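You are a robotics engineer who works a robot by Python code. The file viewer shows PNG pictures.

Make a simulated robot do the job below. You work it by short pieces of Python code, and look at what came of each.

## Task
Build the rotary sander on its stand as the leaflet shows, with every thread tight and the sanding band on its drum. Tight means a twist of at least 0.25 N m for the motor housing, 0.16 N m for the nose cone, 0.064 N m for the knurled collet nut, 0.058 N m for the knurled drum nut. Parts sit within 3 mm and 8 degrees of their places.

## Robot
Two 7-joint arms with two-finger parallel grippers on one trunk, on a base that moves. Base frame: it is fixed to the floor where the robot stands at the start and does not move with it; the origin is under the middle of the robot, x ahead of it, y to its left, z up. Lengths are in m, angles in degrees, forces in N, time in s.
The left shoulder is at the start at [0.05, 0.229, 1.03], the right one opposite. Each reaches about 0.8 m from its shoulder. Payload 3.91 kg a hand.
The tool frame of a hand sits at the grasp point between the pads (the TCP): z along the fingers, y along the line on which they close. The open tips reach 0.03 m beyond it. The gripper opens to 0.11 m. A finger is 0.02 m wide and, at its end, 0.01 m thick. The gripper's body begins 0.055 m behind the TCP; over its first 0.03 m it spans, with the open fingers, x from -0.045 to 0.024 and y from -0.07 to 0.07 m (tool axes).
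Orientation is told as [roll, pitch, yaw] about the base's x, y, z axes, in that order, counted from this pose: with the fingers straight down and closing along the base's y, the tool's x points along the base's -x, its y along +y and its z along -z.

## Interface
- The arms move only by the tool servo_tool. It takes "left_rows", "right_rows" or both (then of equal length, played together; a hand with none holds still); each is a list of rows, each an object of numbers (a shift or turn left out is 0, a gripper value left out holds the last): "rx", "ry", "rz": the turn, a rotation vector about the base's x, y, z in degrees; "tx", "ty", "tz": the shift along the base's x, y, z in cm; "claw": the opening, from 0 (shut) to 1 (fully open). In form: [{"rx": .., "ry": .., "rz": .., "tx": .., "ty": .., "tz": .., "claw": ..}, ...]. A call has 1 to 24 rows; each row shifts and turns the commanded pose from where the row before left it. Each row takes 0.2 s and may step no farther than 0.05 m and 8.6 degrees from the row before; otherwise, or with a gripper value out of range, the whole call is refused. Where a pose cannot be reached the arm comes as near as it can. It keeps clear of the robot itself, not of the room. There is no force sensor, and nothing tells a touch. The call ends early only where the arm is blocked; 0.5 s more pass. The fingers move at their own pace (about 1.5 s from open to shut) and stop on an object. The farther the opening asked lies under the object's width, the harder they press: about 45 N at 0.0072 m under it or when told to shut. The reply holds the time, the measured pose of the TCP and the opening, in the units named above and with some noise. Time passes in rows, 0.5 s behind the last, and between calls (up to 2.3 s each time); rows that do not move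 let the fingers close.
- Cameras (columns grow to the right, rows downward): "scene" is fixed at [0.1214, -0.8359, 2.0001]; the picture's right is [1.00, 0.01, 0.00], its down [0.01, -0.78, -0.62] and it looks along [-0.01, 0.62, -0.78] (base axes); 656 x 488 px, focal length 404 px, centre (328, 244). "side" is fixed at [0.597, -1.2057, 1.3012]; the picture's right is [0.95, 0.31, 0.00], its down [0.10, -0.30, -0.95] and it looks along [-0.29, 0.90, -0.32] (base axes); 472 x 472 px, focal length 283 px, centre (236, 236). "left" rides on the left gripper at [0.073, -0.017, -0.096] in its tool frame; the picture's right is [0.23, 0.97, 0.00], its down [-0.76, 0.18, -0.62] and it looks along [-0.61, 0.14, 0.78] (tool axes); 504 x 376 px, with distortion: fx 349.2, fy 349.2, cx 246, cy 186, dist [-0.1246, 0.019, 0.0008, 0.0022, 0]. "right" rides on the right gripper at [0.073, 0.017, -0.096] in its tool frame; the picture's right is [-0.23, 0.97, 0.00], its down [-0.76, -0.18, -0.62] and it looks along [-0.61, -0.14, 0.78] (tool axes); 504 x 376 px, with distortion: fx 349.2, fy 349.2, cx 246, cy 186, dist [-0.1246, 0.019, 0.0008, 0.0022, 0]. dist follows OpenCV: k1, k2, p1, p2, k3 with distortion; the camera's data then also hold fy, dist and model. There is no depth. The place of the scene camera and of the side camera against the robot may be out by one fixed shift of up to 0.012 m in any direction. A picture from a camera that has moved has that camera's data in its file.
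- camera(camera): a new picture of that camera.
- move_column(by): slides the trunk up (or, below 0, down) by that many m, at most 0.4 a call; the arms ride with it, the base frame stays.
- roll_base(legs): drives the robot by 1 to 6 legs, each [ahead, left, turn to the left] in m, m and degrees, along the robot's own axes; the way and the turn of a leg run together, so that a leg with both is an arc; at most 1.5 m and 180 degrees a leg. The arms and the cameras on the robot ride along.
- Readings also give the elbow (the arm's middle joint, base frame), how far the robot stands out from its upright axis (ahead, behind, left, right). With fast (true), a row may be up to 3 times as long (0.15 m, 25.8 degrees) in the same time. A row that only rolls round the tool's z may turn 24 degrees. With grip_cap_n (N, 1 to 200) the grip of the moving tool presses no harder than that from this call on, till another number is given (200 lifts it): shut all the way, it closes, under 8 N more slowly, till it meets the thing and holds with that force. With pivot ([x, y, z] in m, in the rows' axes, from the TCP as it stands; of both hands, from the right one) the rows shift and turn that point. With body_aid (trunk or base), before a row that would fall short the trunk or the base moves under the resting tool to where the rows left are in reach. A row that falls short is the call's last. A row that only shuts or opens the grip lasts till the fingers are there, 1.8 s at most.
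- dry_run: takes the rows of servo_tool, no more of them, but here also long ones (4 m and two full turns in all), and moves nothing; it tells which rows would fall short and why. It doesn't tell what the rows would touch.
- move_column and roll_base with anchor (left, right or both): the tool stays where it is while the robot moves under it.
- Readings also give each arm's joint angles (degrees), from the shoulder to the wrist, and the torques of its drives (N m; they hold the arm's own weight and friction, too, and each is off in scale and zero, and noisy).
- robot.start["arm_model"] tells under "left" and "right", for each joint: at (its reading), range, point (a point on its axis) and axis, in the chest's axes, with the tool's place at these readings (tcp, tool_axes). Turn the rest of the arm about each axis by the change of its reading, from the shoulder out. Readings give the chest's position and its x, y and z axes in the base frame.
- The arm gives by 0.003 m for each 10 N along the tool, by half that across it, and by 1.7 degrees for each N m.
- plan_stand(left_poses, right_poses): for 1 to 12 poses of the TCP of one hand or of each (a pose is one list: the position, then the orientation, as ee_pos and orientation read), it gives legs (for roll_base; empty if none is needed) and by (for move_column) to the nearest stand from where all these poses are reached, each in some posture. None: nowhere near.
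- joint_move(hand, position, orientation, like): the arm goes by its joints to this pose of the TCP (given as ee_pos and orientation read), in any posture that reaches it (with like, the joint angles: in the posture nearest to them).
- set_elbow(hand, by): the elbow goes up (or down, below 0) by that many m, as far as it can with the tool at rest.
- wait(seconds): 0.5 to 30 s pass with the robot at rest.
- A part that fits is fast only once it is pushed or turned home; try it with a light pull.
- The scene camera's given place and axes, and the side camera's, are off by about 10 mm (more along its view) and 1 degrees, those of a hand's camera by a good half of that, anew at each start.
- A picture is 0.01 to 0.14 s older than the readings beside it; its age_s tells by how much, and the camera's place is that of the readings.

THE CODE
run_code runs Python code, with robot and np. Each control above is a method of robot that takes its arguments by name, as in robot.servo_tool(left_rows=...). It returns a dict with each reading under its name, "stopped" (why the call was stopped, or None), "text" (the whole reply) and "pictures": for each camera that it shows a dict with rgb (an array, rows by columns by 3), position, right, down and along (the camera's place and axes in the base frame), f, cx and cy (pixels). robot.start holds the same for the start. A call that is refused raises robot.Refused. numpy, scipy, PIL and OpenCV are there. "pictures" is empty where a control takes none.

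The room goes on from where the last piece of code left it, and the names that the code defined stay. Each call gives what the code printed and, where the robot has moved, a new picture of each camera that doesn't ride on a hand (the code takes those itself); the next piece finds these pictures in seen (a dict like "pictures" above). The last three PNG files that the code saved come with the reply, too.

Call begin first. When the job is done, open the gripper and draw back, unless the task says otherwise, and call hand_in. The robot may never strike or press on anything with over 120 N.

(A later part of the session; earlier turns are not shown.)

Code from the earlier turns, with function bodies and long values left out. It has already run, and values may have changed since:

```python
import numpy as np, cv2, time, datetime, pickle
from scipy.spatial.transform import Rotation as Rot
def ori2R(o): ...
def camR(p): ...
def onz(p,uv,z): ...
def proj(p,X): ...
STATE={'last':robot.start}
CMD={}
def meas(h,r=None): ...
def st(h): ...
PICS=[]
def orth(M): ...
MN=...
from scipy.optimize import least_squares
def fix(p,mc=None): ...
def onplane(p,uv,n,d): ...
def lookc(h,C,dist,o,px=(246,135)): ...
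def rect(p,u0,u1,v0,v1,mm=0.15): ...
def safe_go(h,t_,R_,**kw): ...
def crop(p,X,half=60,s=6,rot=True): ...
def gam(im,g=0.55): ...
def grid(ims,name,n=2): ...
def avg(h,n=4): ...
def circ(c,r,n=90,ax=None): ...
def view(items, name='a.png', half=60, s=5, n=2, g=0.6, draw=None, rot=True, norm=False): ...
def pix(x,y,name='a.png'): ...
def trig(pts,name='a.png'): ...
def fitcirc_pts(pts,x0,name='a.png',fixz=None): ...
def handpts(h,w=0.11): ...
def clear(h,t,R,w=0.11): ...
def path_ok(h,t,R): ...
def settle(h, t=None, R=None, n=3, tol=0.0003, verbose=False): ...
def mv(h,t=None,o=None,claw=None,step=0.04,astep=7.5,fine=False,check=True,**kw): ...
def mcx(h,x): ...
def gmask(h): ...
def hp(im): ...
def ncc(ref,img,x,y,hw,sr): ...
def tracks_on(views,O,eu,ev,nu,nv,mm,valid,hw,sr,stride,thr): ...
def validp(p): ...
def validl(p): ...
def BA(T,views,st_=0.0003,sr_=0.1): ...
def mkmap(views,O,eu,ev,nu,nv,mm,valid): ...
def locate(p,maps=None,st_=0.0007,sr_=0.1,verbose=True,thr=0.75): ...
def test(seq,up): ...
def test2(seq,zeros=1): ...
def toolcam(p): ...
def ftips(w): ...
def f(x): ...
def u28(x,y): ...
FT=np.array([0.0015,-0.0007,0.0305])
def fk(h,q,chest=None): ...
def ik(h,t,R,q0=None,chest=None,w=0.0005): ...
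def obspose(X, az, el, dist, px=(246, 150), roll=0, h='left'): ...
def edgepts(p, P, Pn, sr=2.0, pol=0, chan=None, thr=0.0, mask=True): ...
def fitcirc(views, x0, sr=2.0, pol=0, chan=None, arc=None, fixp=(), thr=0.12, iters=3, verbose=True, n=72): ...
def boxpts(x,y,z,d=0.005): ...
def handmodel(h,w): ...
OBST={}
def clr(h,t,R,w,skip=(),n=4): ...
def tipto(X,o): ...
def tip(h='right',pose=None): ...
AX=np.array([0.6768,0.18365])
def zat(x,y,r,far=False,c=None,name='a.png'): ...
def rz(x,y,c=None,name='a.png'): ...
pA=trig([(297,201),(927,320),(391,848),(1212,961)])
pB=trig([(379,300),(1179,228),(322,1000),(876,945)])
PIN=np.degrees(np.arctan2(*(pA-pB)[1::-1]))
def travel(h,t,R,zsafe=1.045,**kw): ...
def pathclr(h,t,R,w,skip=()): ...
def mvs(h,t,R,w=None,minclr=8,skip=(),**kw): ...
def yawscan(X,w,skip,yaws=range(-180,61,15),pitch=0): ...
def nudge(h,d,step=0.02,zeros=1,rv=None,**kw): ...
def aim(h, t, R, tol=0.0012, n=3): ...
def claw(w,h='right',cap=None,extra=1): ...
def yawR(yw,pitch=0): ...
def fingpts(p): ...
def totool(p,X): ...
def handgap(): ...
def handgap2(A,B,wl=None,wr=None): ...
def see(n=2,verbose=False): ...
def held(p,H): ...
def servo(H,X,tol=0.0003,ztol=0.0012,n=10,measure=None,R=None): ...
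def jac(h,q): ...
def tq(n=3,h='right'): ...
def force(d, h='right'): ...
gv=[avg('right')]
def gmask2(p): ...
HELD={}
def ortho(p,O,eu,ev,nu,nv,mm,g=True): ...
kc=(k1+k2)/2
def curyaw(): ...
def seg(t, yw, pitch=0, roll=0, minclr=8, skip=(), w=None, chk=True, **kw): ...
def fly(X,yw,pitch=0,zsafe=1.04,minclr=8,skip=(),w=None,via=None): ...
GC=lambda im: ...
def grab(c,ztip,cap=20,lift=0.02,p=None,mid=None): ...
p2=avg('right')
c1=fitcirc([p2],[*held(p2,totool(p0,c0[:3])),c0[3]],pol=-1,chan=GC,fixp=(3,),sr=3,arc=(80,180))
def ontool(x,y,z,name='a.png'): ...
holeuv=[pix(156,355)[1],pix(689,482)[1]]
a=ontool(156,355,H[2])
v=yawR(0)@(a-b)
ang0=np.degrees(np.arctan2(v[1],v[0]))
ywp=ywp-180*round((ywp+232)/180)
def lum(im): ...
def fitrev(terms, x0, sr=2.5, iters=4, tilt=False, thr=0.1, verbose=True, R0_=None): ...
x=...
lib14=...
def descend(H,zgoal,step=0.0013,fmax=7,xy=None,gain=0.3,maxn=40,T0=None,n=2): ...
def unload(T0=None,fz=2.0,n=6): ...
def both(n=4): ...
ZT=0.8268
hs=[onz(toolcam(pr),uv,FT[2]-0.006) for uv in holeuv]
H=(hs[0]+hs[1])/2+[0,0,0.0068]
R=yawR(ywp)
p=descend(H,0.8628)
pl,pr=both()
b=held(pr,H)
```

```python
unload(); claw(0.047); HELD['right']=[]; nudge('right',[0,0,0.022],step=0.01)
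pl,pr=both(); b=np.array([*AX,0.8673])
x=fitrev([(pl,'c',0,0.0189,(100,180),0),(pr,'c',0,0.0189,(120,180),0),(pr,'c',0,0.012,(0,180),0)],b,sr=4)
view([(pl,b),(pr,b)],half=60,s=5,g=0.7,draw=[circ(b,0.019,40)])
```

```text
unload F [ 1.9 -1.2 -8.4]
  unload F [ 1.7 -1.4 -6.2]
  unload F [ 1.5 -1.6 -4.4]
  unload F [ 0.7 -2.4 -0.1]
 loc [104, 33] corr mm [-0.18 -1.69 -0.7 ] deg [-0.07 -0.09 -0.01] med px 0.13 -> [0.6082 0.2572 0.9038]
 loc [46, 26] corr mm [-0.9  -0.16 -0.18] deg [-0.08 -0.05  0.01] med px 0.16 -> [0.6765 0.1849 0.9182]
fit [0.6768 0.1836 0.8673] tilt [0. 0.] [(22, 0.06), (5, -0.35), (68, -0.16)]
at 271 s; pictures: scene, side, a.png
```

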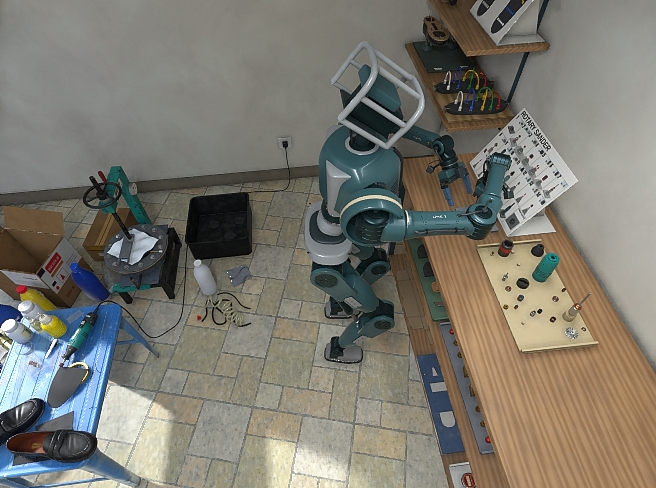

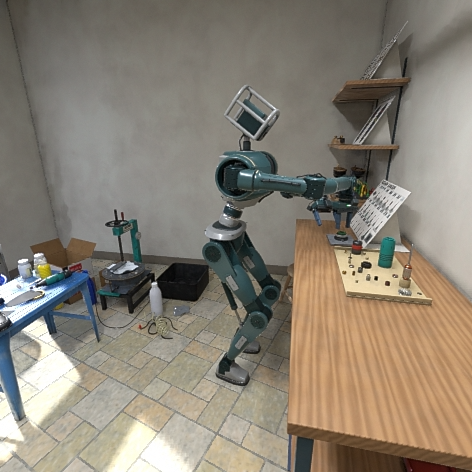

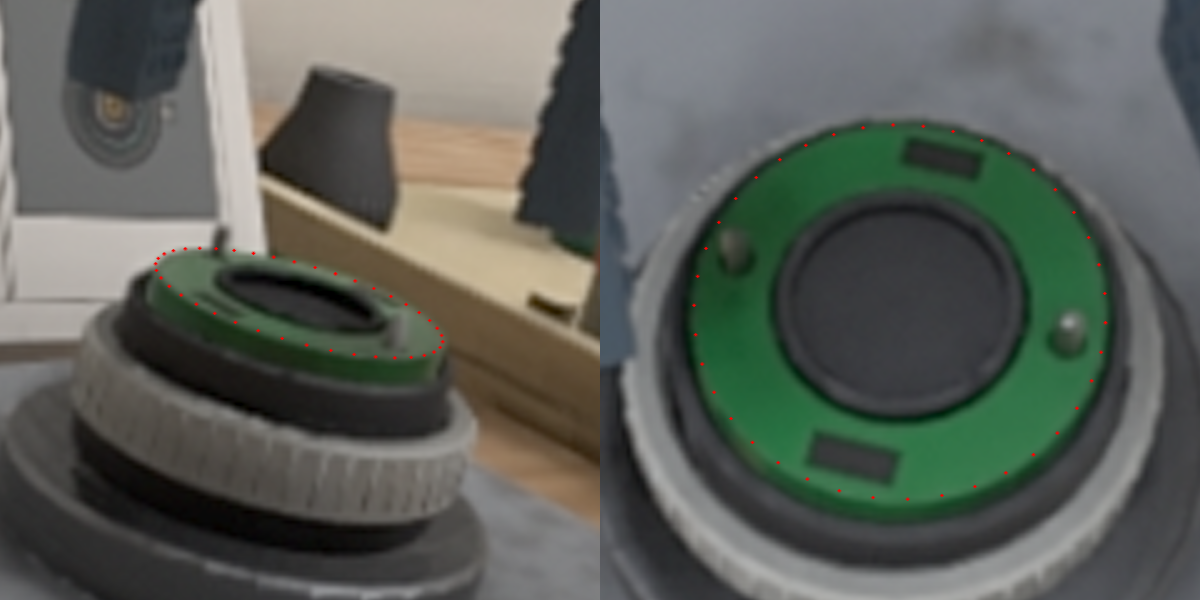

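```python
OBST['cnut']=(0.7381,-0.1718,0.0095,0.846)
yawscan([0.7111,-0.1315,0.83],0.029,['bearB'],range(-270,-10,20))
```

```text
-270 [(8.6, 'fing', 'holder'), (17.4, 'fing', 'mandrel'), (20.0, 'fing', 'cnut')] ik 0.0 [ 79.  43. -90.  82. -97.  81. 130.]
-250 [(10.2, 'fing', 'holder'), (17.8, 'fing', 'mandrel'), (26.8, 'fing', 'cnut')] ik 0.0 [ 79.  43. -90.  82. -97.  81. 110.]
-230 [(8.5, 'fing', 'holder'), (12.2, 'fing', 'mandrel'), (29.0, 'fing', 'cnut')] ik 0.0 [ 79.  43. -90.  82. -97.  81.  90.]
-210 [(4.3, 'fing', 'mandrel'), (11.2, 'fing', 'holder'), (23.2, 'fing', 'cnut')] ik 0.0 [ 79.  43. -90.  82. -97.  81.  70.]
-190 [(-4.7, 'fing', 'mandrel'), (13.8, 'fing', 'cnut'), (18.5, 'fing', 'holder')] ik 0.0 [ 79.  43. -90.  82. -97.  81.  49.]
-170 [(-2.5, 'fing', 'mandrel'), (7.3, 'fing', 'cnut'), (9.2, 'cam', 'housing')] ik 0.0 [ 79.  43. -90.  82. -97.  81.  29.]
-150 [(-4.7, 'fing', 'mandrel'), (4.7, 'cam', 'housing'), (8.8, 'fing', 'cnut')] ik 0.0 [ 79.  43. -90.  82. -97.  81.   9.]
-130 [(3.7, 'fing', 'mandrel'), (4.7, 'cam', 'housing'), (7.2, 'fing', 'cnut')] ik 0.0 [ 79.  43. -90.  82. -97.  81. -11.]
-110 [(10.4, 'fing', 'cnut'), (10.8, 'fing', 'holder'), (11.7, 'fing', 'mandrel')] ik 0.0 [ 79.  43. -90.  82. -97.  81. -31.]
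-90 [(8.6, 'fing', 'holder'), (17.4, 'fing', 'mandrel'), (20.0, 'fing', 'cnut')] ik 0.0 [ 79.  43. -90.  81. -97.  81. -51.]
-70 [(10.2, 'fing', 'holder'), (17.8, 'fing', 'mandrel'), (26.8, 'fing', 'cnut')] ik 0.0 [ 79.  43. -90.  81. -97.  81. -71.]
-50 [(8.5, 'fing', 'holder'), (12.2, 'fing', 'mandrel'), (29.0, 'fing', 'cnut')] ik 0.0 [ 79.  43. -90.  81. -97.  81. -91.]
-30 [(4.3, 'fing', 'mandrel'), (11.2, 'fing', 'holder'), (23.2, 'fing', 'cnut')] ik 0.0 [  79.   43.  -90.   81.  -97.   81. -111.]
at 271 s; pictures: none, as the robot has not moved
```

```python
fly([0.7111,-0.1315,0.852],-250,zsafe=1.0,w=0.029)
p=avg('right'); RC=lambda im:(im[...,0]-im[...,1])/8
view([(p,[0.7111,-0.1315,0.838])],half=90,s=6,g=0.9,draw=[fingpts(p)])
```

```text
right t 278.9 pos [ 0.7124 -0.1296  0.8839] ori [0.4, 0.0, 110.3] w 0.0288 err mm [0. 0. 0.] deg [-0.1  0.4  0.3] q [79.2, 42.8, -87.7, 82.0, -96.9, 84.3, 108.9]
at 279 s; pictures: scene, side, a.png
```

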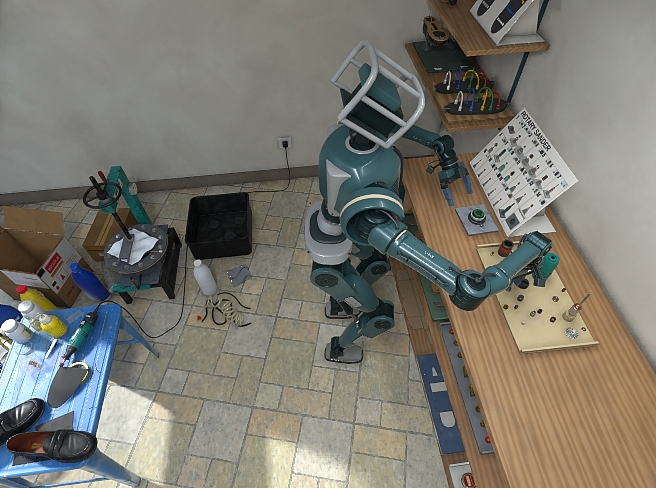

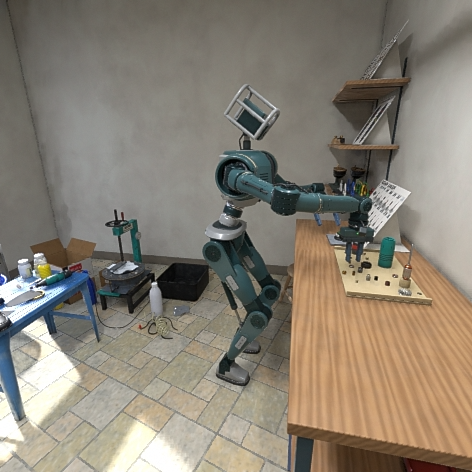

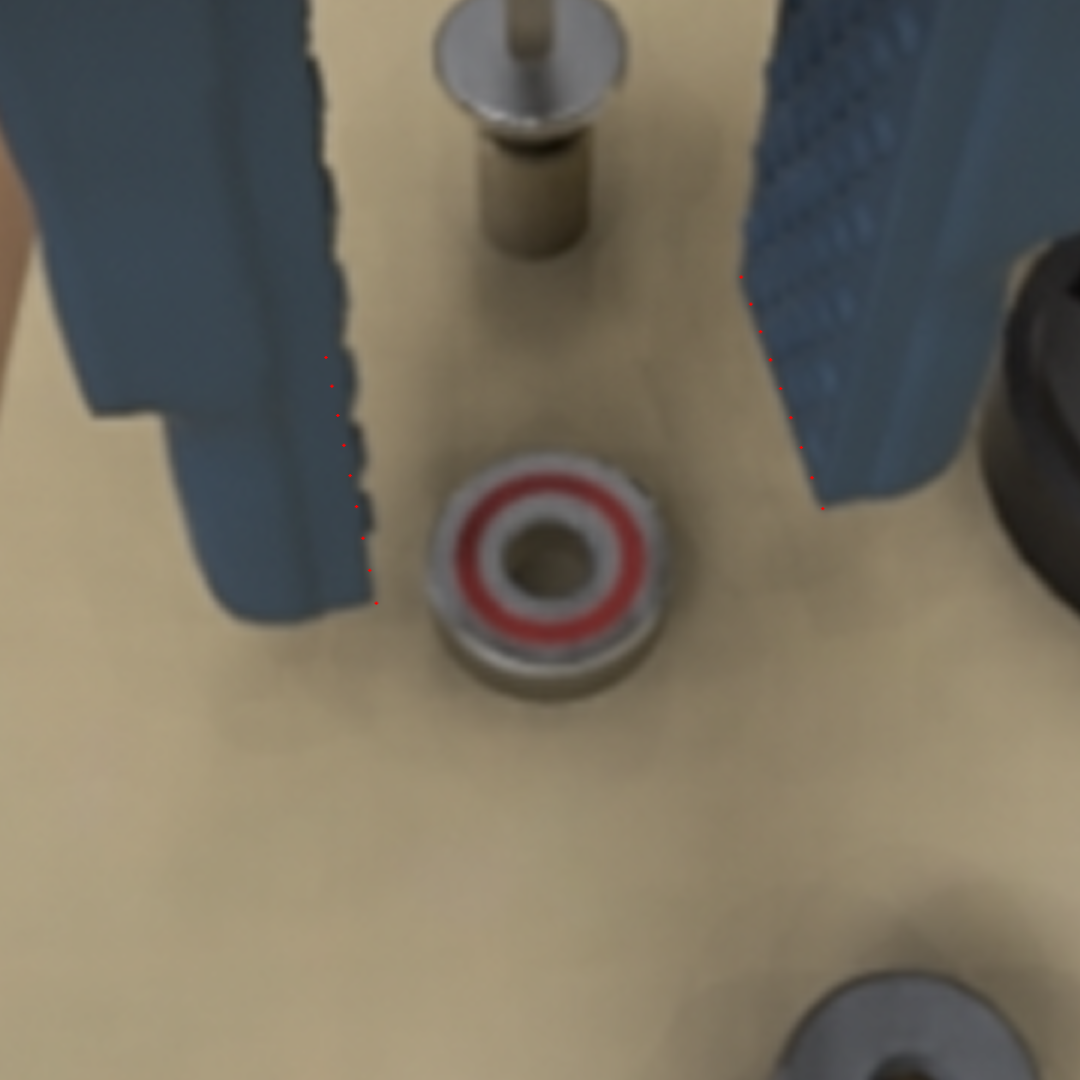

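```python
def redring(p,X,r=None,sr=3):
    a=fitcirc([p],[*X,0.0075],pol=-1,chan=RC,fixp=(2,),sr=sr,verbose=False); b=fitcirc([p],[*a[:3],0.0057],pol=1,chan=RC,fixp=(2,),sr=2,verbose=False)
    c=(a+b)/2
    if r is not None:
        o=fix(p)['position']; c=np.r_[o+(c[:3]-o)*r/c[3],r]
    return c
c=redring(p,onz(*pix(550,559),ZT+0.006)); print(c); print('height',zat(550,700,0.0095,c=c),rz(426,570,c),rz(672,570,c),'bore',rz(502,560,c),rz(598,560,c))
def touch(zexp,step=0.0012,fmax=2.5,n=10):
    T0=tq(4); STATE['T0']=T0
    for i in range(n):
        nudge('right',[0,0,-step]); F=force(tq(3)-T0); print('  tip',tip(),'F',F.round(1))
        if F[2]<-fmax: return F
    return F
aim('right',*tipto([c[0],c[1],ZT+0.012],yawR(-250))); p=avg('right',2); c=redring(p,c[:3],sr=4); print(c,tip(pose=p['tcp']))
nudge('right',np.array([c[0],c[1],ZT+0.004])-tip(pose=p['tcp']),step=0.004)
F=touch(ZT); pt=avg('right'); ct=redring(pt,[c[0],c[1],tip(pose=pt['tcp'])[2]+0.006],sr=4); print(ct,totool(pt,ct[:3])-FT); RB=ct[3]
```

```text
[ 0.7117 -0.1302  0.8328  0.0064]
height 0.8275 (-9.5, 0.83266) (9.46, 0.8331) bore (-3.63, 0.83243) (3.75, 0.83263)
[ 0.7114 -0.1301  0.8328  0.0064] [ 0.7109 -0.1305  0.8407]
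  tip [ 0.7117 -0.1297  0.8271] F [-0.   0.  -0.4]
  tip [ 0.7119 -0.1297  0.827 ] F [-0.   0.1 -2.3]
  tip [ 0.7118 -0.1296  0.827 ] F [ 0.1 -0.8 -4.4]
[ 0.7115 -0.1314  0.834   0.0063] [ 0.0012  0.0003 -0.006 ]
at 288 s; pictures: scene, side
```

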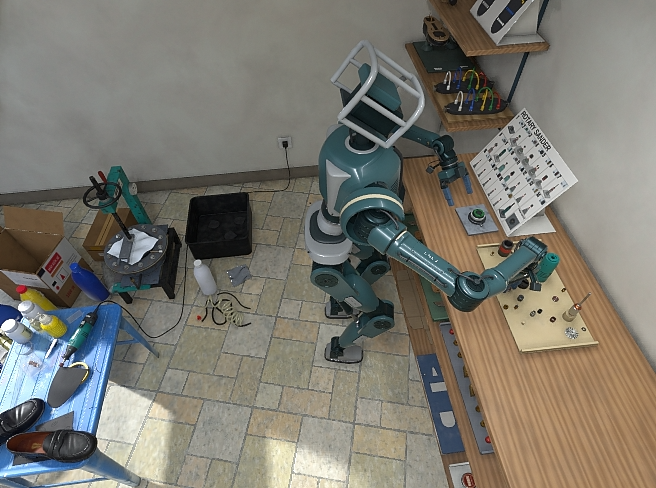

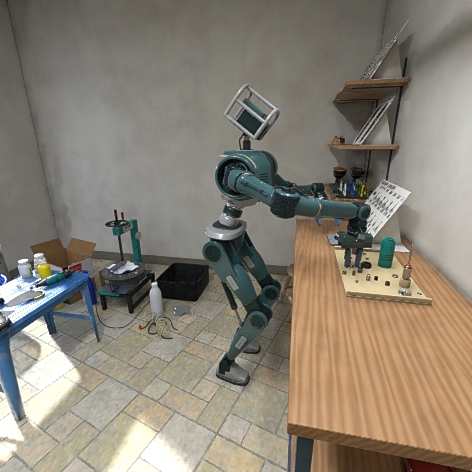

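```python
D=np.array([p.get('tcp0',p['tcp'])[0]-p['read'][0] for p in PICS if p['cam']=='right'])*1000; print(D.mean(0),D.std(0))
ZT=0.8272
nudge('right',[0,0,0.0045],step=0.003); p0=avg('right'); c0=redring(p0,ct[:3],r=RB,sr=5); print(tip(),totool(p0,c0[:3])-FT)
```

```text
[ 0.9315 -0.4236  0.7075] [1.0058 0.823  0.8073]
[ 0.7123 -0.1314  0.8292] [-0.0001  0.0006 -0.0045]
at 289 s; pictures: scene, side
```

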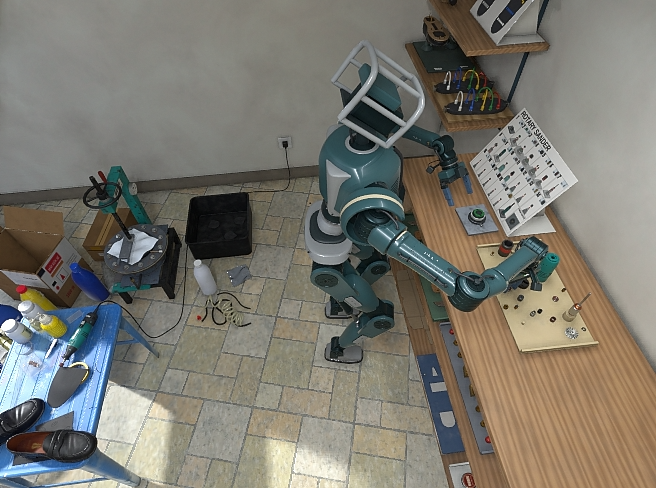

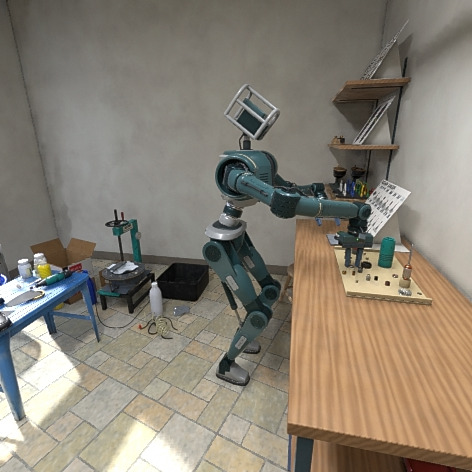

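```python
Ps=[p for p in PICS if p['cam']=='right']
A=np.vstack([np.c_[np.eye(3),p['read'][1][:,:2]] for p in Ps]); sol=np.linalg.lstsq(A,D.ravel(),rcond=None)[0]; print(sol,(D.ravel()-A@sol).reshape(-1,3).std(0))
BIAS={'right':sol[:3]/1000,'left':np.zeros(3)}
def meas(h,r=None):
    r=r or STATE['last']; return np.array(r[h+'_ee_pos'],float)+BIAS[h],ori2R(r[h+'_orientation'])
CMD['right'][0]=CMD['right'][0]+BIAS['right']
def snap(h,name=None):
    r=robot.camera(camera=h); p=dict(r['pictures'][h])
    if h in('left','right'):
        Rt=camR(p)@MN[h][1].T; t=np.array(p['position'])-Rt@MN[h][0]
        p['read']=meas(h); p['w']=STATE['last'][h+'_gripper_width']
        p['tcp']=((t+p['read'][0])/2,orth(Rt+p['read'][1])) if h=='right' else (t,Rt)
    p['cam']=h; p['id']=len(PICS); PICS.append(p)
    return p
ZT=0.8277
nudge('right',[0,0,0.0012]); p0=avg('right'); c0=redring(p0,c0[:3],r=RB,sr=4); print(tip(),totool(p0,c0[:3])-FT)
print(claw(0,cap=15,extra=2)); nudge('right',[0,0,0.02],step=0.01); p2=avg('right'); del OBST['bearB']
c1=redring(p2,held(p2,totool(p0,c0[:3])),r=RB,sr=4); H=totool(p2,c1[:3]); print(H-FT)
HELD['right']=[(H,0.010,H[2],H[2]+0.006)]
fly([*AX,0.883],-190,zsafe=0.96); print(handgap())
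pl,pr=both(); b=held(pr,H)
view([(pl,b-[0,0,0.006]),(pr,b-[0,0,0.006])],half=45,s=7,g=0.7,draw=[circ(b,0.0095,30),circ(b-[0,0,0.006],0.0095,30),circ([*AX,0.8675],0.0102,30),fingpts(pr)])
```

```text
Traceback (most recent call last):
  File "code61", line 3, in <module>
    A=np.vstack([np.c_[np.eye(3),p['read'][1][:,:2]] for p in Ps]); sol=np.linalg.lstsq(A,D.ravel(),rcond=None)[0]; print(sol,(D.ravel()-A@sol).reshape(-1,3).std(0))
                                                                        ~~~~~~~~~~~~~~~^^^^^^^^^^^^^^^^^^^^^^^^
numpy.linalg.LinAlgError: Incompatible dimensions
at 289 s; pictures: none, as the robot has not moved
```

```python
D=np.array([p.get('tcp0',p['tcp'])[0]-p['read'][0] for p in Ps])*1000
A=np.vstack([np.c_[np.eye(3),p['read'][1][:,:2]] for p in Ps]); sol=np.linalg.lstsq(A,D.ravel(),rcond=None)[0]; print(sol,(D.ravel()-A@sol).reshape(-1,3).std(0))
BIAS={'right':sol[:3]/1000,'left':np.zeros(3)}
def meas(h,r=None):
    r=r or STATE['last']; return np.array(r[h+'_ee_pos'],float)+BIAS[h],ori2R(r[h+'_orientation'])
CMD['right'][0]=CMD['right'][0]+BIAS['right']
def snap(h,name=None):
    r=robot.camera(camera=h); p=dict(r['pictures'][h])
    if h in('left','right'):
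        Rt=camR(p)@MN[h][1].T; t=np.array(p['position'])-Rt@MN[h][0]
        p['read']=meas(h); p['w']=STATE['last'][h+'_gripper_width']
        p['tcp']=((t+p['read'][0])/2,orth(Rt+p['read'][1])) if h=='right' else (t,Rt)
    p['cam']=h; p['id']=len(PICS); PICS.append(p)
    return p
ZT=0.8277
nudge('right',[0,0,0.0012]); p0=avg('right'); c0=redring(p0,c0[:3],r=RB,sr=4); print(tip(),totool(p0,c0[:3])-FT)
print(claw(0,cap=15,extra=2)); nudge('right',[0,0,0.02],step=0.01); p2=avg('right'); del OBST['bearB']
c1=redring(p2,held(p2,totool(p0,c0[:3])),r=RB,sr=4); H=totool(p2,c1[:3]); print(H-FT)
HELD['right']=[(H,0.010,H[2],H[2]+0.006)]
fly([*AX,0.883],-190,zsafe=0.96); print(handgap())
pl,pr=both(); b=held(pr,H)
view([(pl,b-[0,0,0.006]),(pr,b-[0,0,0.006])],half=45,s=7,g=0.7,draw=[circ(b,0.0095,30),circ(b-[0,0,0.006],0.0095,30),circ([*AX,0.8675],0.0102,30),fingpts(pr)])
```

```text
[ 0.4858 -0.6991  0.7141 -0.8235  0.1954] [0.8216 0.7582 0.8082]
[ 0.7136 -0.132   0.8304] [ 0.0001  0.0007 -0.0036]
0.0176
[ 0.0002  0.0004 -0.0036]
right t 296.4 pos [0.6756 0.1824 0.9141] ori [0.2, 0.0, 170.1] w 0.0176 err mm [0. 0. 0.] deg [-0.2  0.   0.1] q [84.5, -0.6, -90.1, 66.8, -95.1, 88.0, 77.2]
47.9
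 loc [100, 40] corr mm [-0.2  -1.54 -0.62] deg [-0.05 -0.06 -0.01] med px 0.12 -> [0.6082 0.2573 0.9039]
 loc [71, 0] corr mm [-1.2   0.1  -0.21] deg [-0.07  0.1   0.09] med px 0.18 -> [0.6742 0.1832 0.9144]
at 296 s; pictures: scene, side, a.png
```

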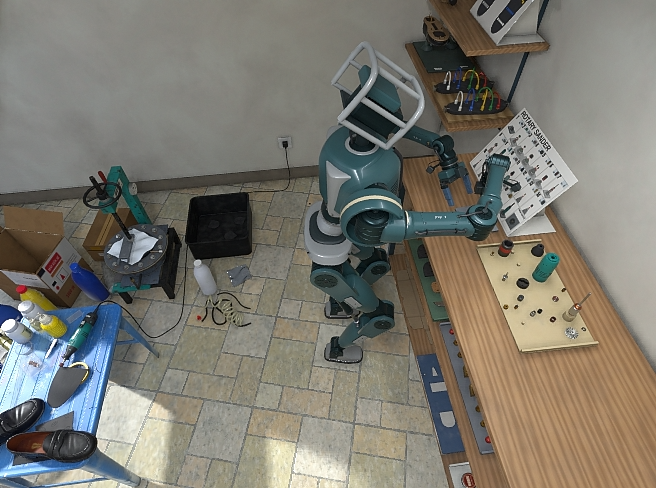

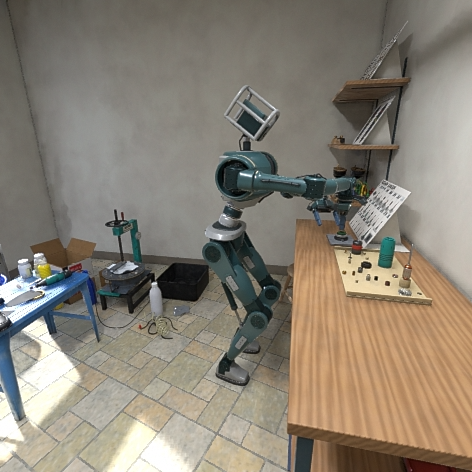

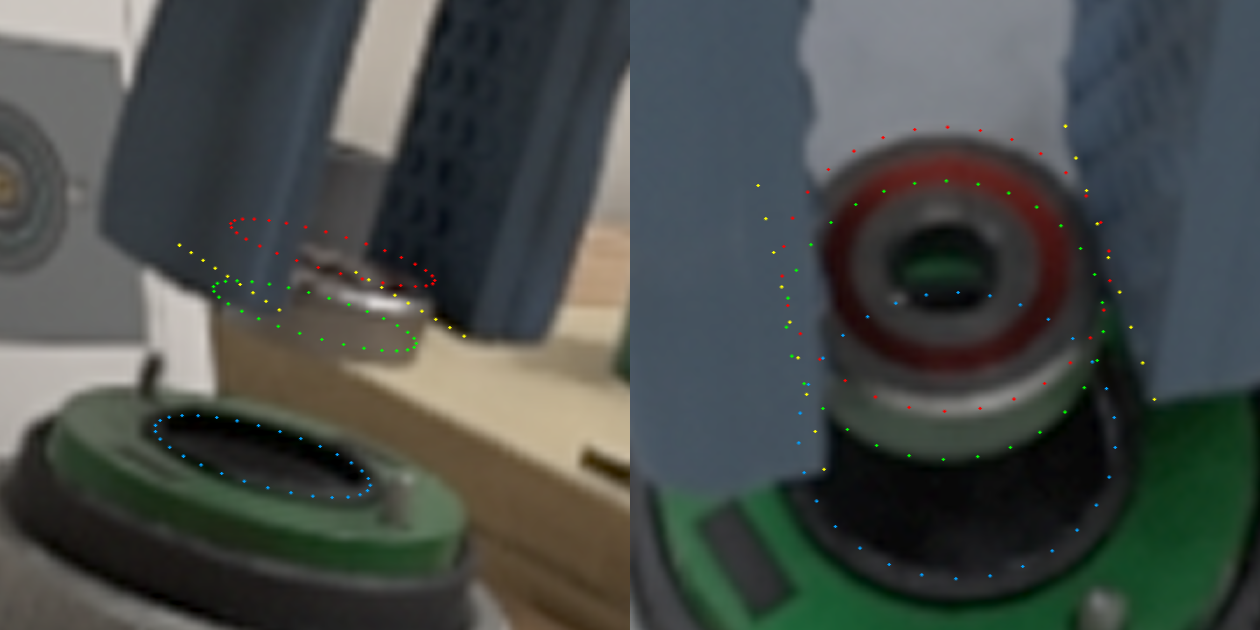

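```python
def bearterms(pl,pr):
    return [(pl,'c',-0.006,0.0089,(0,60),0),(pr,'c',0,0.0073,(0,180),-1,RC),(pr,'c',0,0.0054,(0,180),1,RC)]
x=fitrev(bearterms(pl,pr),b+[-0.0005,0,-0.001],sr=2.5); H=totool(pr,x[:3]); print(H-FT); b=x[:3]
view([(pl,b-[0,0,0.003]),(pr,b-[0,0,0.003])],'b.png',half=30,s=8,g=0.7,draw=[circ(b-[0,0,0.0007],0.0095,30),circ(b-[0,0,0.0053],0.0095,30)])
Hb=H+[0,0,0.006]; R=yawR(-190)
p=servo(Hb,[*AX,0.8702],R=None)
p=descend(Hb,0.863,fmax=5)
pl,pr=both(); b=held(pr,H)
view([(pl,b-[0,0,0.003]),(pr,b-[0,0,0.003])],half=45,s=6,g=0.7)
```

```text
fit [0.675  0.1835 0.8859] tilt [0. 0.] [(20, -0.13), (72, -0.13), (72, -0.12)]
[-0.0007  0.0001 -0.002 ]
  err mm [ 1.61  0.17 -9.68] 
  err mm [ 0.84 -0.58 -0.62] 
  err mm [-0.77 -0.06  0.71] 
  err mm [-0.02 -0.17 -1.16] 
  at [0.   0.38] z 0.87156 lag 0.0 F [0. 0. 0.] w 0.0176
  at [-0.87 -0.7 ] z 0.87053 lag 0.3 F [ 0.   0.1 -0.5] w 0.0176
  at [-0.96 -0.58] z 0.87052 lag 1.6 F [ 0.1  0.1 -0.1] w 0.0176
  at [ 0.69 -0.65] z 0.86914 lag 1.5 F [0.  0.1 0. ] w 0.0176
  at [ 0.61 -0.65] z 0.8682 lag 1.8 F [ 0.3  0.2 -1.4] w 0.0176
  at [-0.16 -0.09] z 0.86667 lag 1.6 F [-0.5 -0.4 -0.5] w 0.0176
  at [-0.08 -0.09] z 0.86533 lag 1.6 F [ 0.1  0.1 -0.6] w 0.0176
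  at [-0.12 -0.  ] z 0.86528 lag 2.8 F [ 0.   0.2 -2.9] w 0.0176
  at [-0.12 -0.04] z 0.86524 lag 4.1 F [ 0.1  0.4 -4.9] w 0.0176
  at [-0.15 -0.04] z 0.86516 lag 5.3 F [ 0.2  0.4 -7. ] w 0.0176
  blocked
 loc [106, 42] corr mm [-0.24 -1.64 -0.62] deg [-0.04 -0.05 -0.03] med px 0.12 -> [0.6078 0.2572 0.9041]
 loc [69, 0] corr mm [-0.1  -0.26  0.41] deg [-0.11  0.1   0.06] med px 0.24 -> [0.6759 0.1833 0.8997]
at 309 s; pictures: scene, side, b.png, a.png
```

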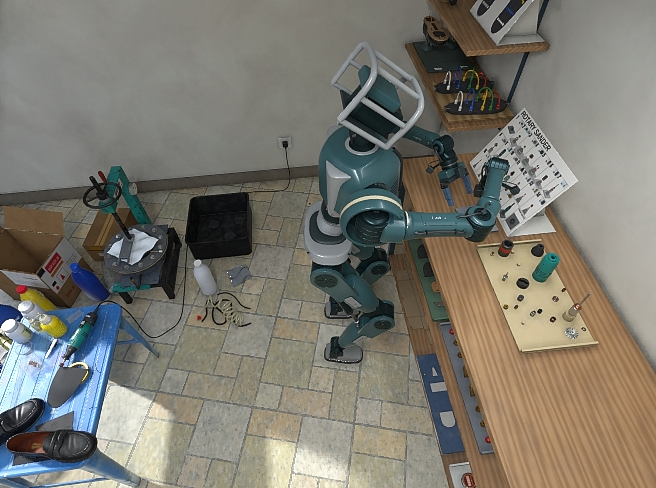

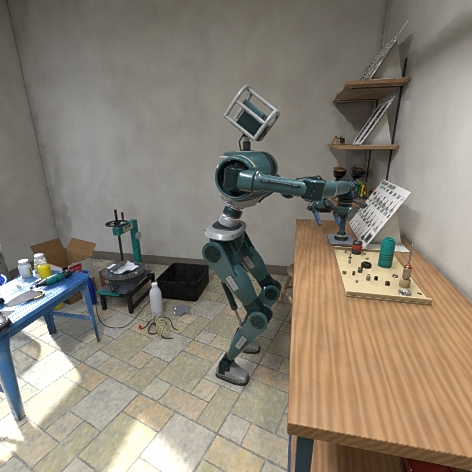

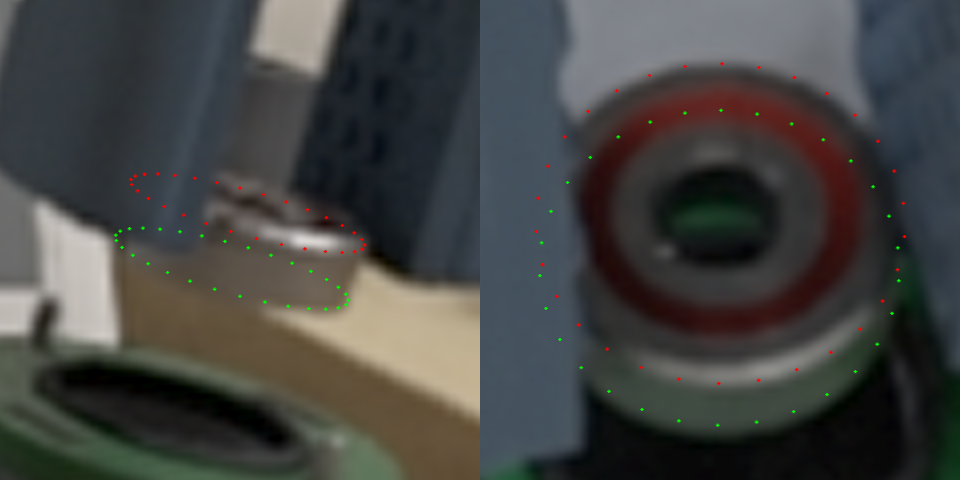

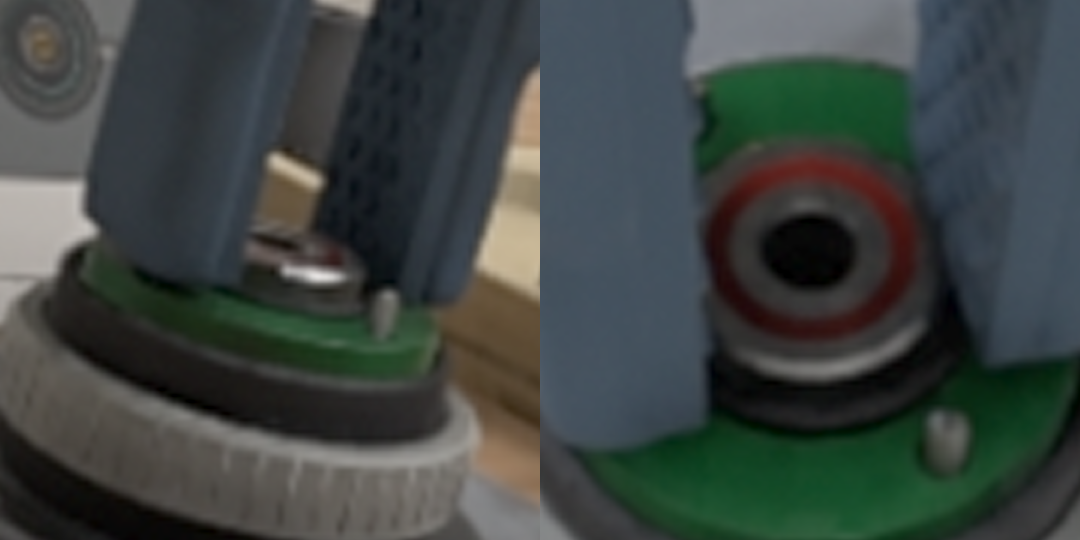

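```python
unload(); claw(0.027); HELD['right']=[]; nudge('right',[0,0,0.02],step=0.005)
pl,pr=both(); b=np.array([*AX,0.8713])
x=fitrev([(pl,'c',0,0.0089,(120,180),0)]+bearterms(pl,pr)[1:],b,sr=2.5)
view([(pl,b),(pr,b)],half=45,s=6,g=0.7,draw=[circ(b-[0,0,0.0007],0.0095,30)])
yawscan([kc[0],kc[1],0.833],0.048,['holder'],range(-300,-10,15))
for yw in (-320,-300,-280,-260,-150,-120,-100,-80,-20,-10,0,10):
    t,R=tipto([*AX,0.875],yawR(yw)); print(yw,handgap2(meas('left'),(t,R),wr=0.04),end='; ')
```

```text
unload F [ 0.3  0.6 -6.7]
  unload F [ 0.2  0.6 -6.9]
  unload F [-0.   0.2 -2.7]
 loc [102, 40] corr mm [-0.24 -1.54 -0.66] deg [-0.04 -0.06 -0.01] med px 0.12 -> [0.6081 0.2573 0.904 ]
 loc [68, 0] corr mm [-1.05 -0.08 -0.28] deg [-0.07  0.37  0.13] med px 0.17 -> [0.6767 0.1834 0.9183]
fit [0.6769 0.1836 0.8716] tilt [0. 0.] [(21, -0.01), (72, 0.06), (72, -0.01)]
-300 [(-9.3, 'body', 'housing'), (11.9, 'fing', 'mandrel'), (25.3, 'fing', 'housing')] ik 0.0 [ 80.  32. -90.  65. -95.  82. 153.]
-285 [(-6.4, 'body', 'housing'), (13.4, 'fing', 'mandrel'), (16.2, 'fing', 'housing')] ik 0.0 [ 80.  32. -90.  65. -95.  82. 138.]
-270 [(-17.1, 'body', 'housing'), (10.6, 'fing', 'housing'), (11.9, 'fing', 'mandrel')] ik 0.0 [ 80.  32. -90.  65. -95.  82. 123.]
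-255 [(-11.7, 'body', 'housing'), (10.5, 'fing', 'housing'), (16.1, 'fing', 'mandrel')] ik 0.0 [ 80.  33. -90.  65. -95.  82. 108.]
-240 [(-11.5, 'body', 'housing'), (10.7, 'fing', 'housing'), (20.6, 'fing', 'cnut')] ik 0.0 [ 80.  33. -90.  65. -95.  82.  93.]
-225 [(-16.1, 'body', 'housing'), (10.3, 'fing', 'housing'), (14.7, 'fing', 'cnut')] ik 0.0 [ 80.  33. -90.  65. -95.  82.  78.]
-210 [(-5.0, 'body', 'housing'), (15.1, 'fing', 'cnut'), (15.5, 'fing', 'housing')] ik 0.0 [ 80.  33. -90.  65. -95.  82.  63.]
-195 [(9.3, 'body', 'housing'), (14.9, 'fing', 'cnut'), (21.2, 'cam', 'housing')] ik 0.0 [ 80.  33. -90.  65. -95.  82.  48.]
-180 [(8.1, 'cam', 'housing'), (15.1, 'fing', 'cnut'), (19.6, 'body', 'housing')] ik 0.0 [ 80.  33. -90.  65. -95.  82.  33.]
-165 [(7.7, 'cam', 'housing'), (21.7, 'fing', 'cnut'), (25.0, 'body', 'housing')] ik 0.0 [ 80.  33. -90.  65. -95.  82.  18.]
-150 [(7.7, 'cam', 'housing'), (24.0, 'fing', 'mandrel'), (25.2, 'body', 'housing')] ik 0.0 [ 80.  33. -90.  65. -95.  82.   3.]
-135 [(7.7, 'cam', 'housing'), (15.3, 'fing', 'mandrel'), (20.3, 'body', 'housing')] ik 0.0 [ 80.  33. -90.  65. -95.  82. -12.]
-120 [(7.7, 'cam', 'housing'), (10.5, 'body', 'housing'), (11.9, 'fing', 'mandrel')] ik 0.0 [ 80.  33. -90.  65. -95.  82. -28.]
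-105 [(-3.5, 'body', 'housing'), (7.7, 'cam', 'housing'), (13.4, 'fing', 'mandrel')] ik 0.0 [ 80.  33. -90.  65. -95.  82. -43.]
-90 [(-17.2, 'body', 'housing'), (10.6, 'fing', 'housing'), (11.9, 'fing', 'mandrel')] ik 0.0 [ 80.  32. -90.  64. -95.  82. -58.]
-75 [(-13.2, 'body', 'housing'), (10.5, 'fing', 'housing'), (16.1, 'fing', 'mandrel')] ik 0.0 [ 80.  32. -90.  64. -95.  82. -73.]
-60 [(-13.0, 'body', 'housing'), (10.7, 'fing', 'housing'), (20.6, 'fing', 'cnut')] ik 0.0 [ 80.  32. -90.  64. -95.  82. -88.]
-45 [(-18.0, 'body', 'housing'), (10.3, 'fing', 'housing'), (14.7, 'fing', 'cnut')] ik 0.0 [  80.   32.  -90.   64.  -95.   82. -103.]
-30 [(-7.9, 'body', 'housing'), (15.1, 'fing', 'cnut'), (15.5, 'fing', 'housing')] ik 0.0 [  80.   32.  -90.   64.  -95.   82. -118.]
-15 [(-9.3, 'body', 'housing'), (14.9, 'fing', 'cnut'), (24.4, 'fing', 'housing')] ik 0.0 [  80.   32.  -90.   64.  -95.   82. -133.]
-320 46.3; -300 41.4; -280 43.2; -260 47.3; -150 44.1; -120 43.3; -100 45.9; -80 29.5; -20 2.1; -10 7.3; 0 18.4; 10 34.2;
at 315 s; pictures: scene, side, a.png
```

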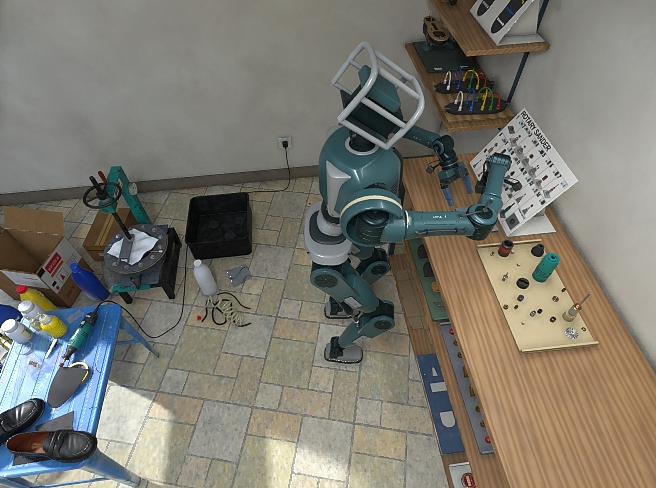

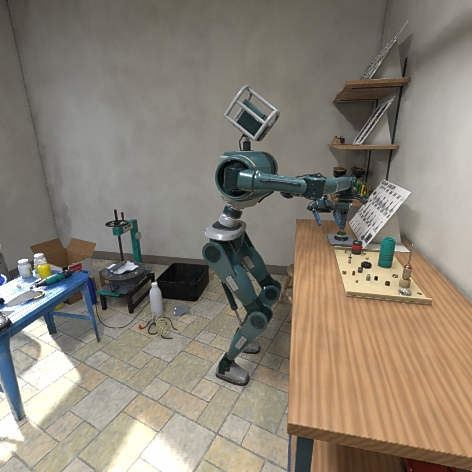

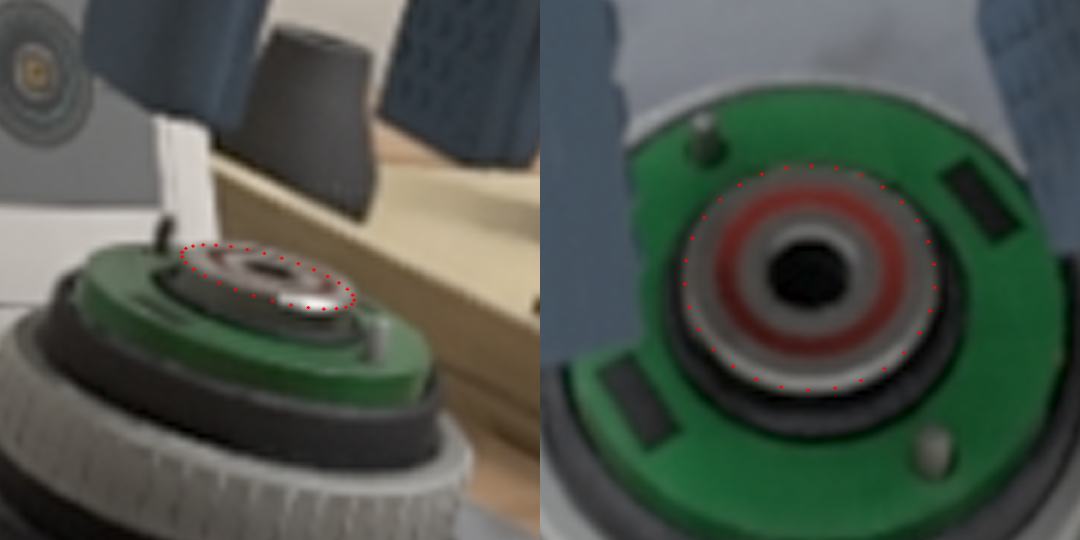

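```python
print(clr('right',*tipto([kc[0],kc[1],0.833],yawR(-186)),0.048,['holder']))
fly([kc[0],kc[1],0.862],-186,zsafe=1.0,w=0.048)
p=avg('right')
view([(p,[kc[0],kc[1],0.838]),(gv[0],[kc[0],kc[1],0.838])],half=60,s=6,g=0.6,draw=[fingpts(p)])
```

```text
[(12.4, 'cam', 'housing'), (14.2, 'fing', 'cnut'), (16.0, 'body', 'housing'), (30.5, 'fing', 'housing')]
right t 322.1 pos [ 0.7607 -0.1122  0.8927] ori [0.0, 0.1, 174.5] w 0.0473 err mm [0. 0. 0.] deg [-0.  -0.1  0.5] q [81.5, 33.2, -87.4, 66.8, -95.8, 85.3, 39.2]
at 322 s; pictures: scene, side, a.png
```

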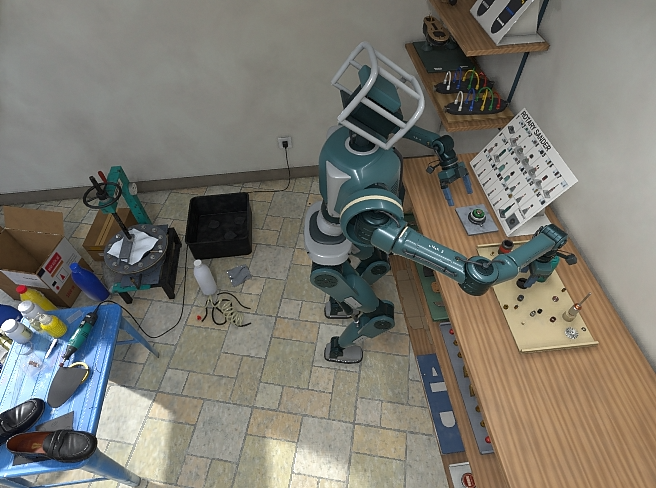

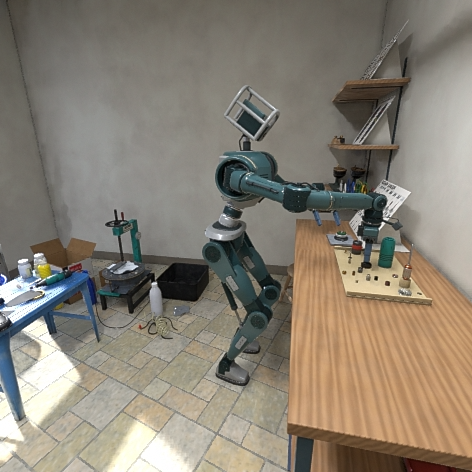

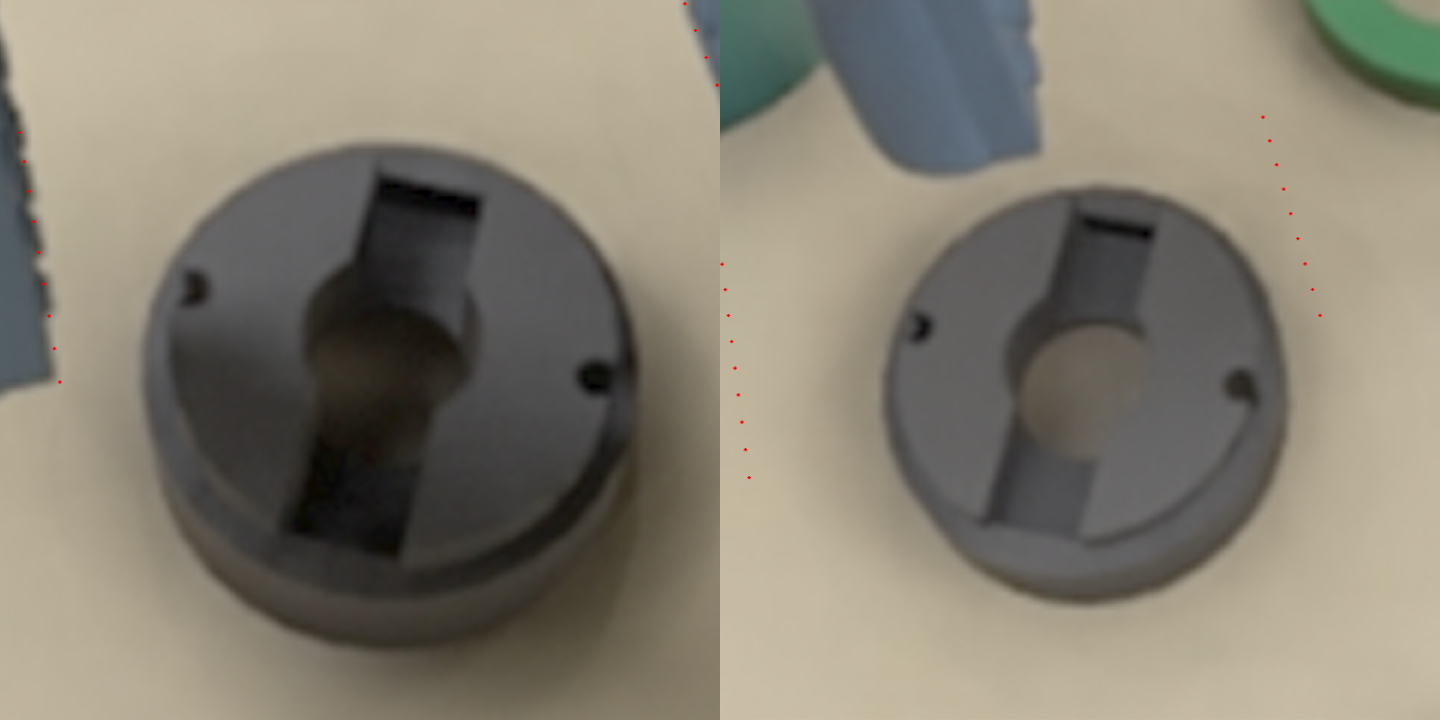

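```python
k2=trig([(191,287),(1240,385)]); k1=trig([(595,377),(916,327)]); kc=(k1+k2)/2; print(kc,np.linalg.norm(k1-k2),np.degrees(np.arctan2(*(k1-k2)[1::-1])))
zt_=kc[2]; cc=(onz(*pix(191,287),zt_)+onz(*pix(595,377),zt_))/2
print('outer',rz(142,390,cc),rz(638,390,cc),'bottom',zat(390,648,0.019,c=cc),'shoulder',zat(390,597,0.019,c=cc),'spigot',rz(168,340,cc),'bore',rz(302,335,cc),rz(480,335,cc))
print('slot',np.linalg.norm(onz(*pix(310,535),zt_-0.003)-onz(*pix(400,556),zt_-0.003)),np.linalg.norm(onz(*pix(377,175),zt_)-onz(*pix(482,198),zt_)))
A_=trig([(359,305),(1015,455)]); 
p0=grab(cc,0.8333,p=p); 
view([(p0,cc)],half=60,s=6,g=0.6,draw=[fingpts(p0)])
```

```text
[ 0.7546 -0.1253  0.8407] res mm [1.24 1.24]
[ 0.7718 -0.0983  0.8409] res mm [1.22 1.22]
[ 0.7632 -0.1118  0.8408] 0.031987911665580744 57.38968877019753
outer (-19.46, 0.83944) (19.31, 0.84359) bottom 0.82333 shoulder 0.83538 spigot (-16.93, 0.84577) bore (-6.82, 0.84083) (6.84, 0.84232)
slot 0.006837782878449813 0.00868021612556475
[ 0.7577 -0.1077  0.8345] res mm [3.32 3.32]
tip [ 0.7644 -0.1116  0.8332]
at 324 s; pictures: scene, side, a.png
```

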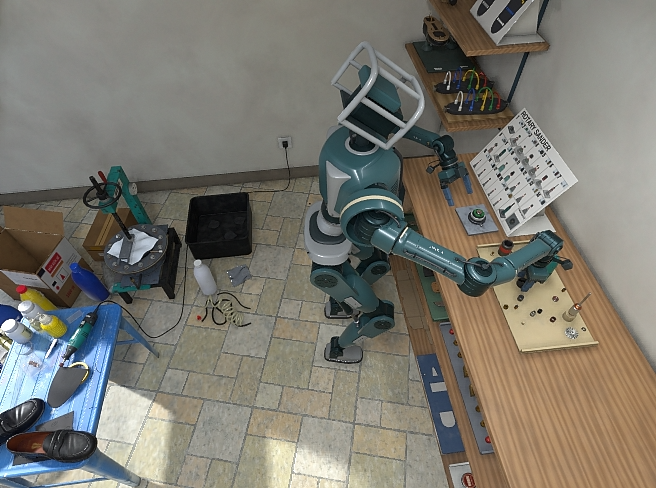

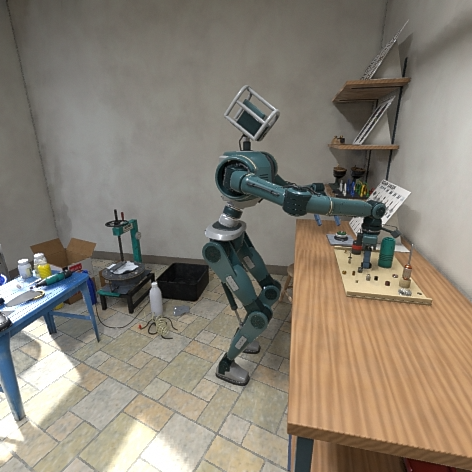

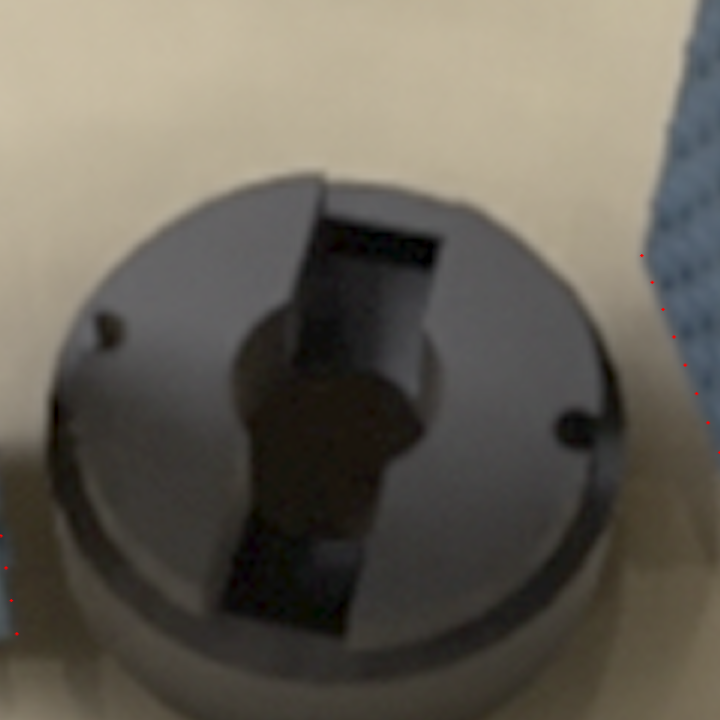

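```python
print(claw(0,cap=20,extra=2)); nudge('right',[0,0,0.03],step=0.01); p2=avg('right'); del OBST['holder']
H=np.array([FT[0],FT[1],FT[2]-0.0105]); HELD['right']=[(H,0.020,H[2],H[2]+0.017)]
fly([*AX,0.889],-233.2,zsafe=1.0); print(handgap())
pl,pr=both(); b=held(pr,H)
view([(pl,b-[0,0,0.012]),(pr,b-[0,0,0.004])],half=55,s=6.5,g=0.6,draw=[circ(b,0.0167,40),circ(b-[0,0,0.017],0.019,40),np.array([pA,pB])])
```

```text
0.038
right t 332.6 pos [0.6755 0.186  0.9206] ori [0.1, 0.1, 126.7] w 0.038 err mm [0. 0. 0.] deg [-0.1  0.  -0.1] q [83.8, -0.9, -89.1, 66.8, -96.2, 88.5, 120.9]
56.9
 loc [99, 34] corr mm [-0.14 -1.69 -0.61] deg [-0.05 -0.05 -0.04] med px 0.13 -> [0.6082 0.2574 0.9039]
 loc [25, 22] corr mm [-1.76  0.18 -0.29] deg [-0.   -0.09  0.01] med px 0.15 -> [0.6731 0.1866 0.9205]
at 333 s; pictures: scene, side, a.png
```

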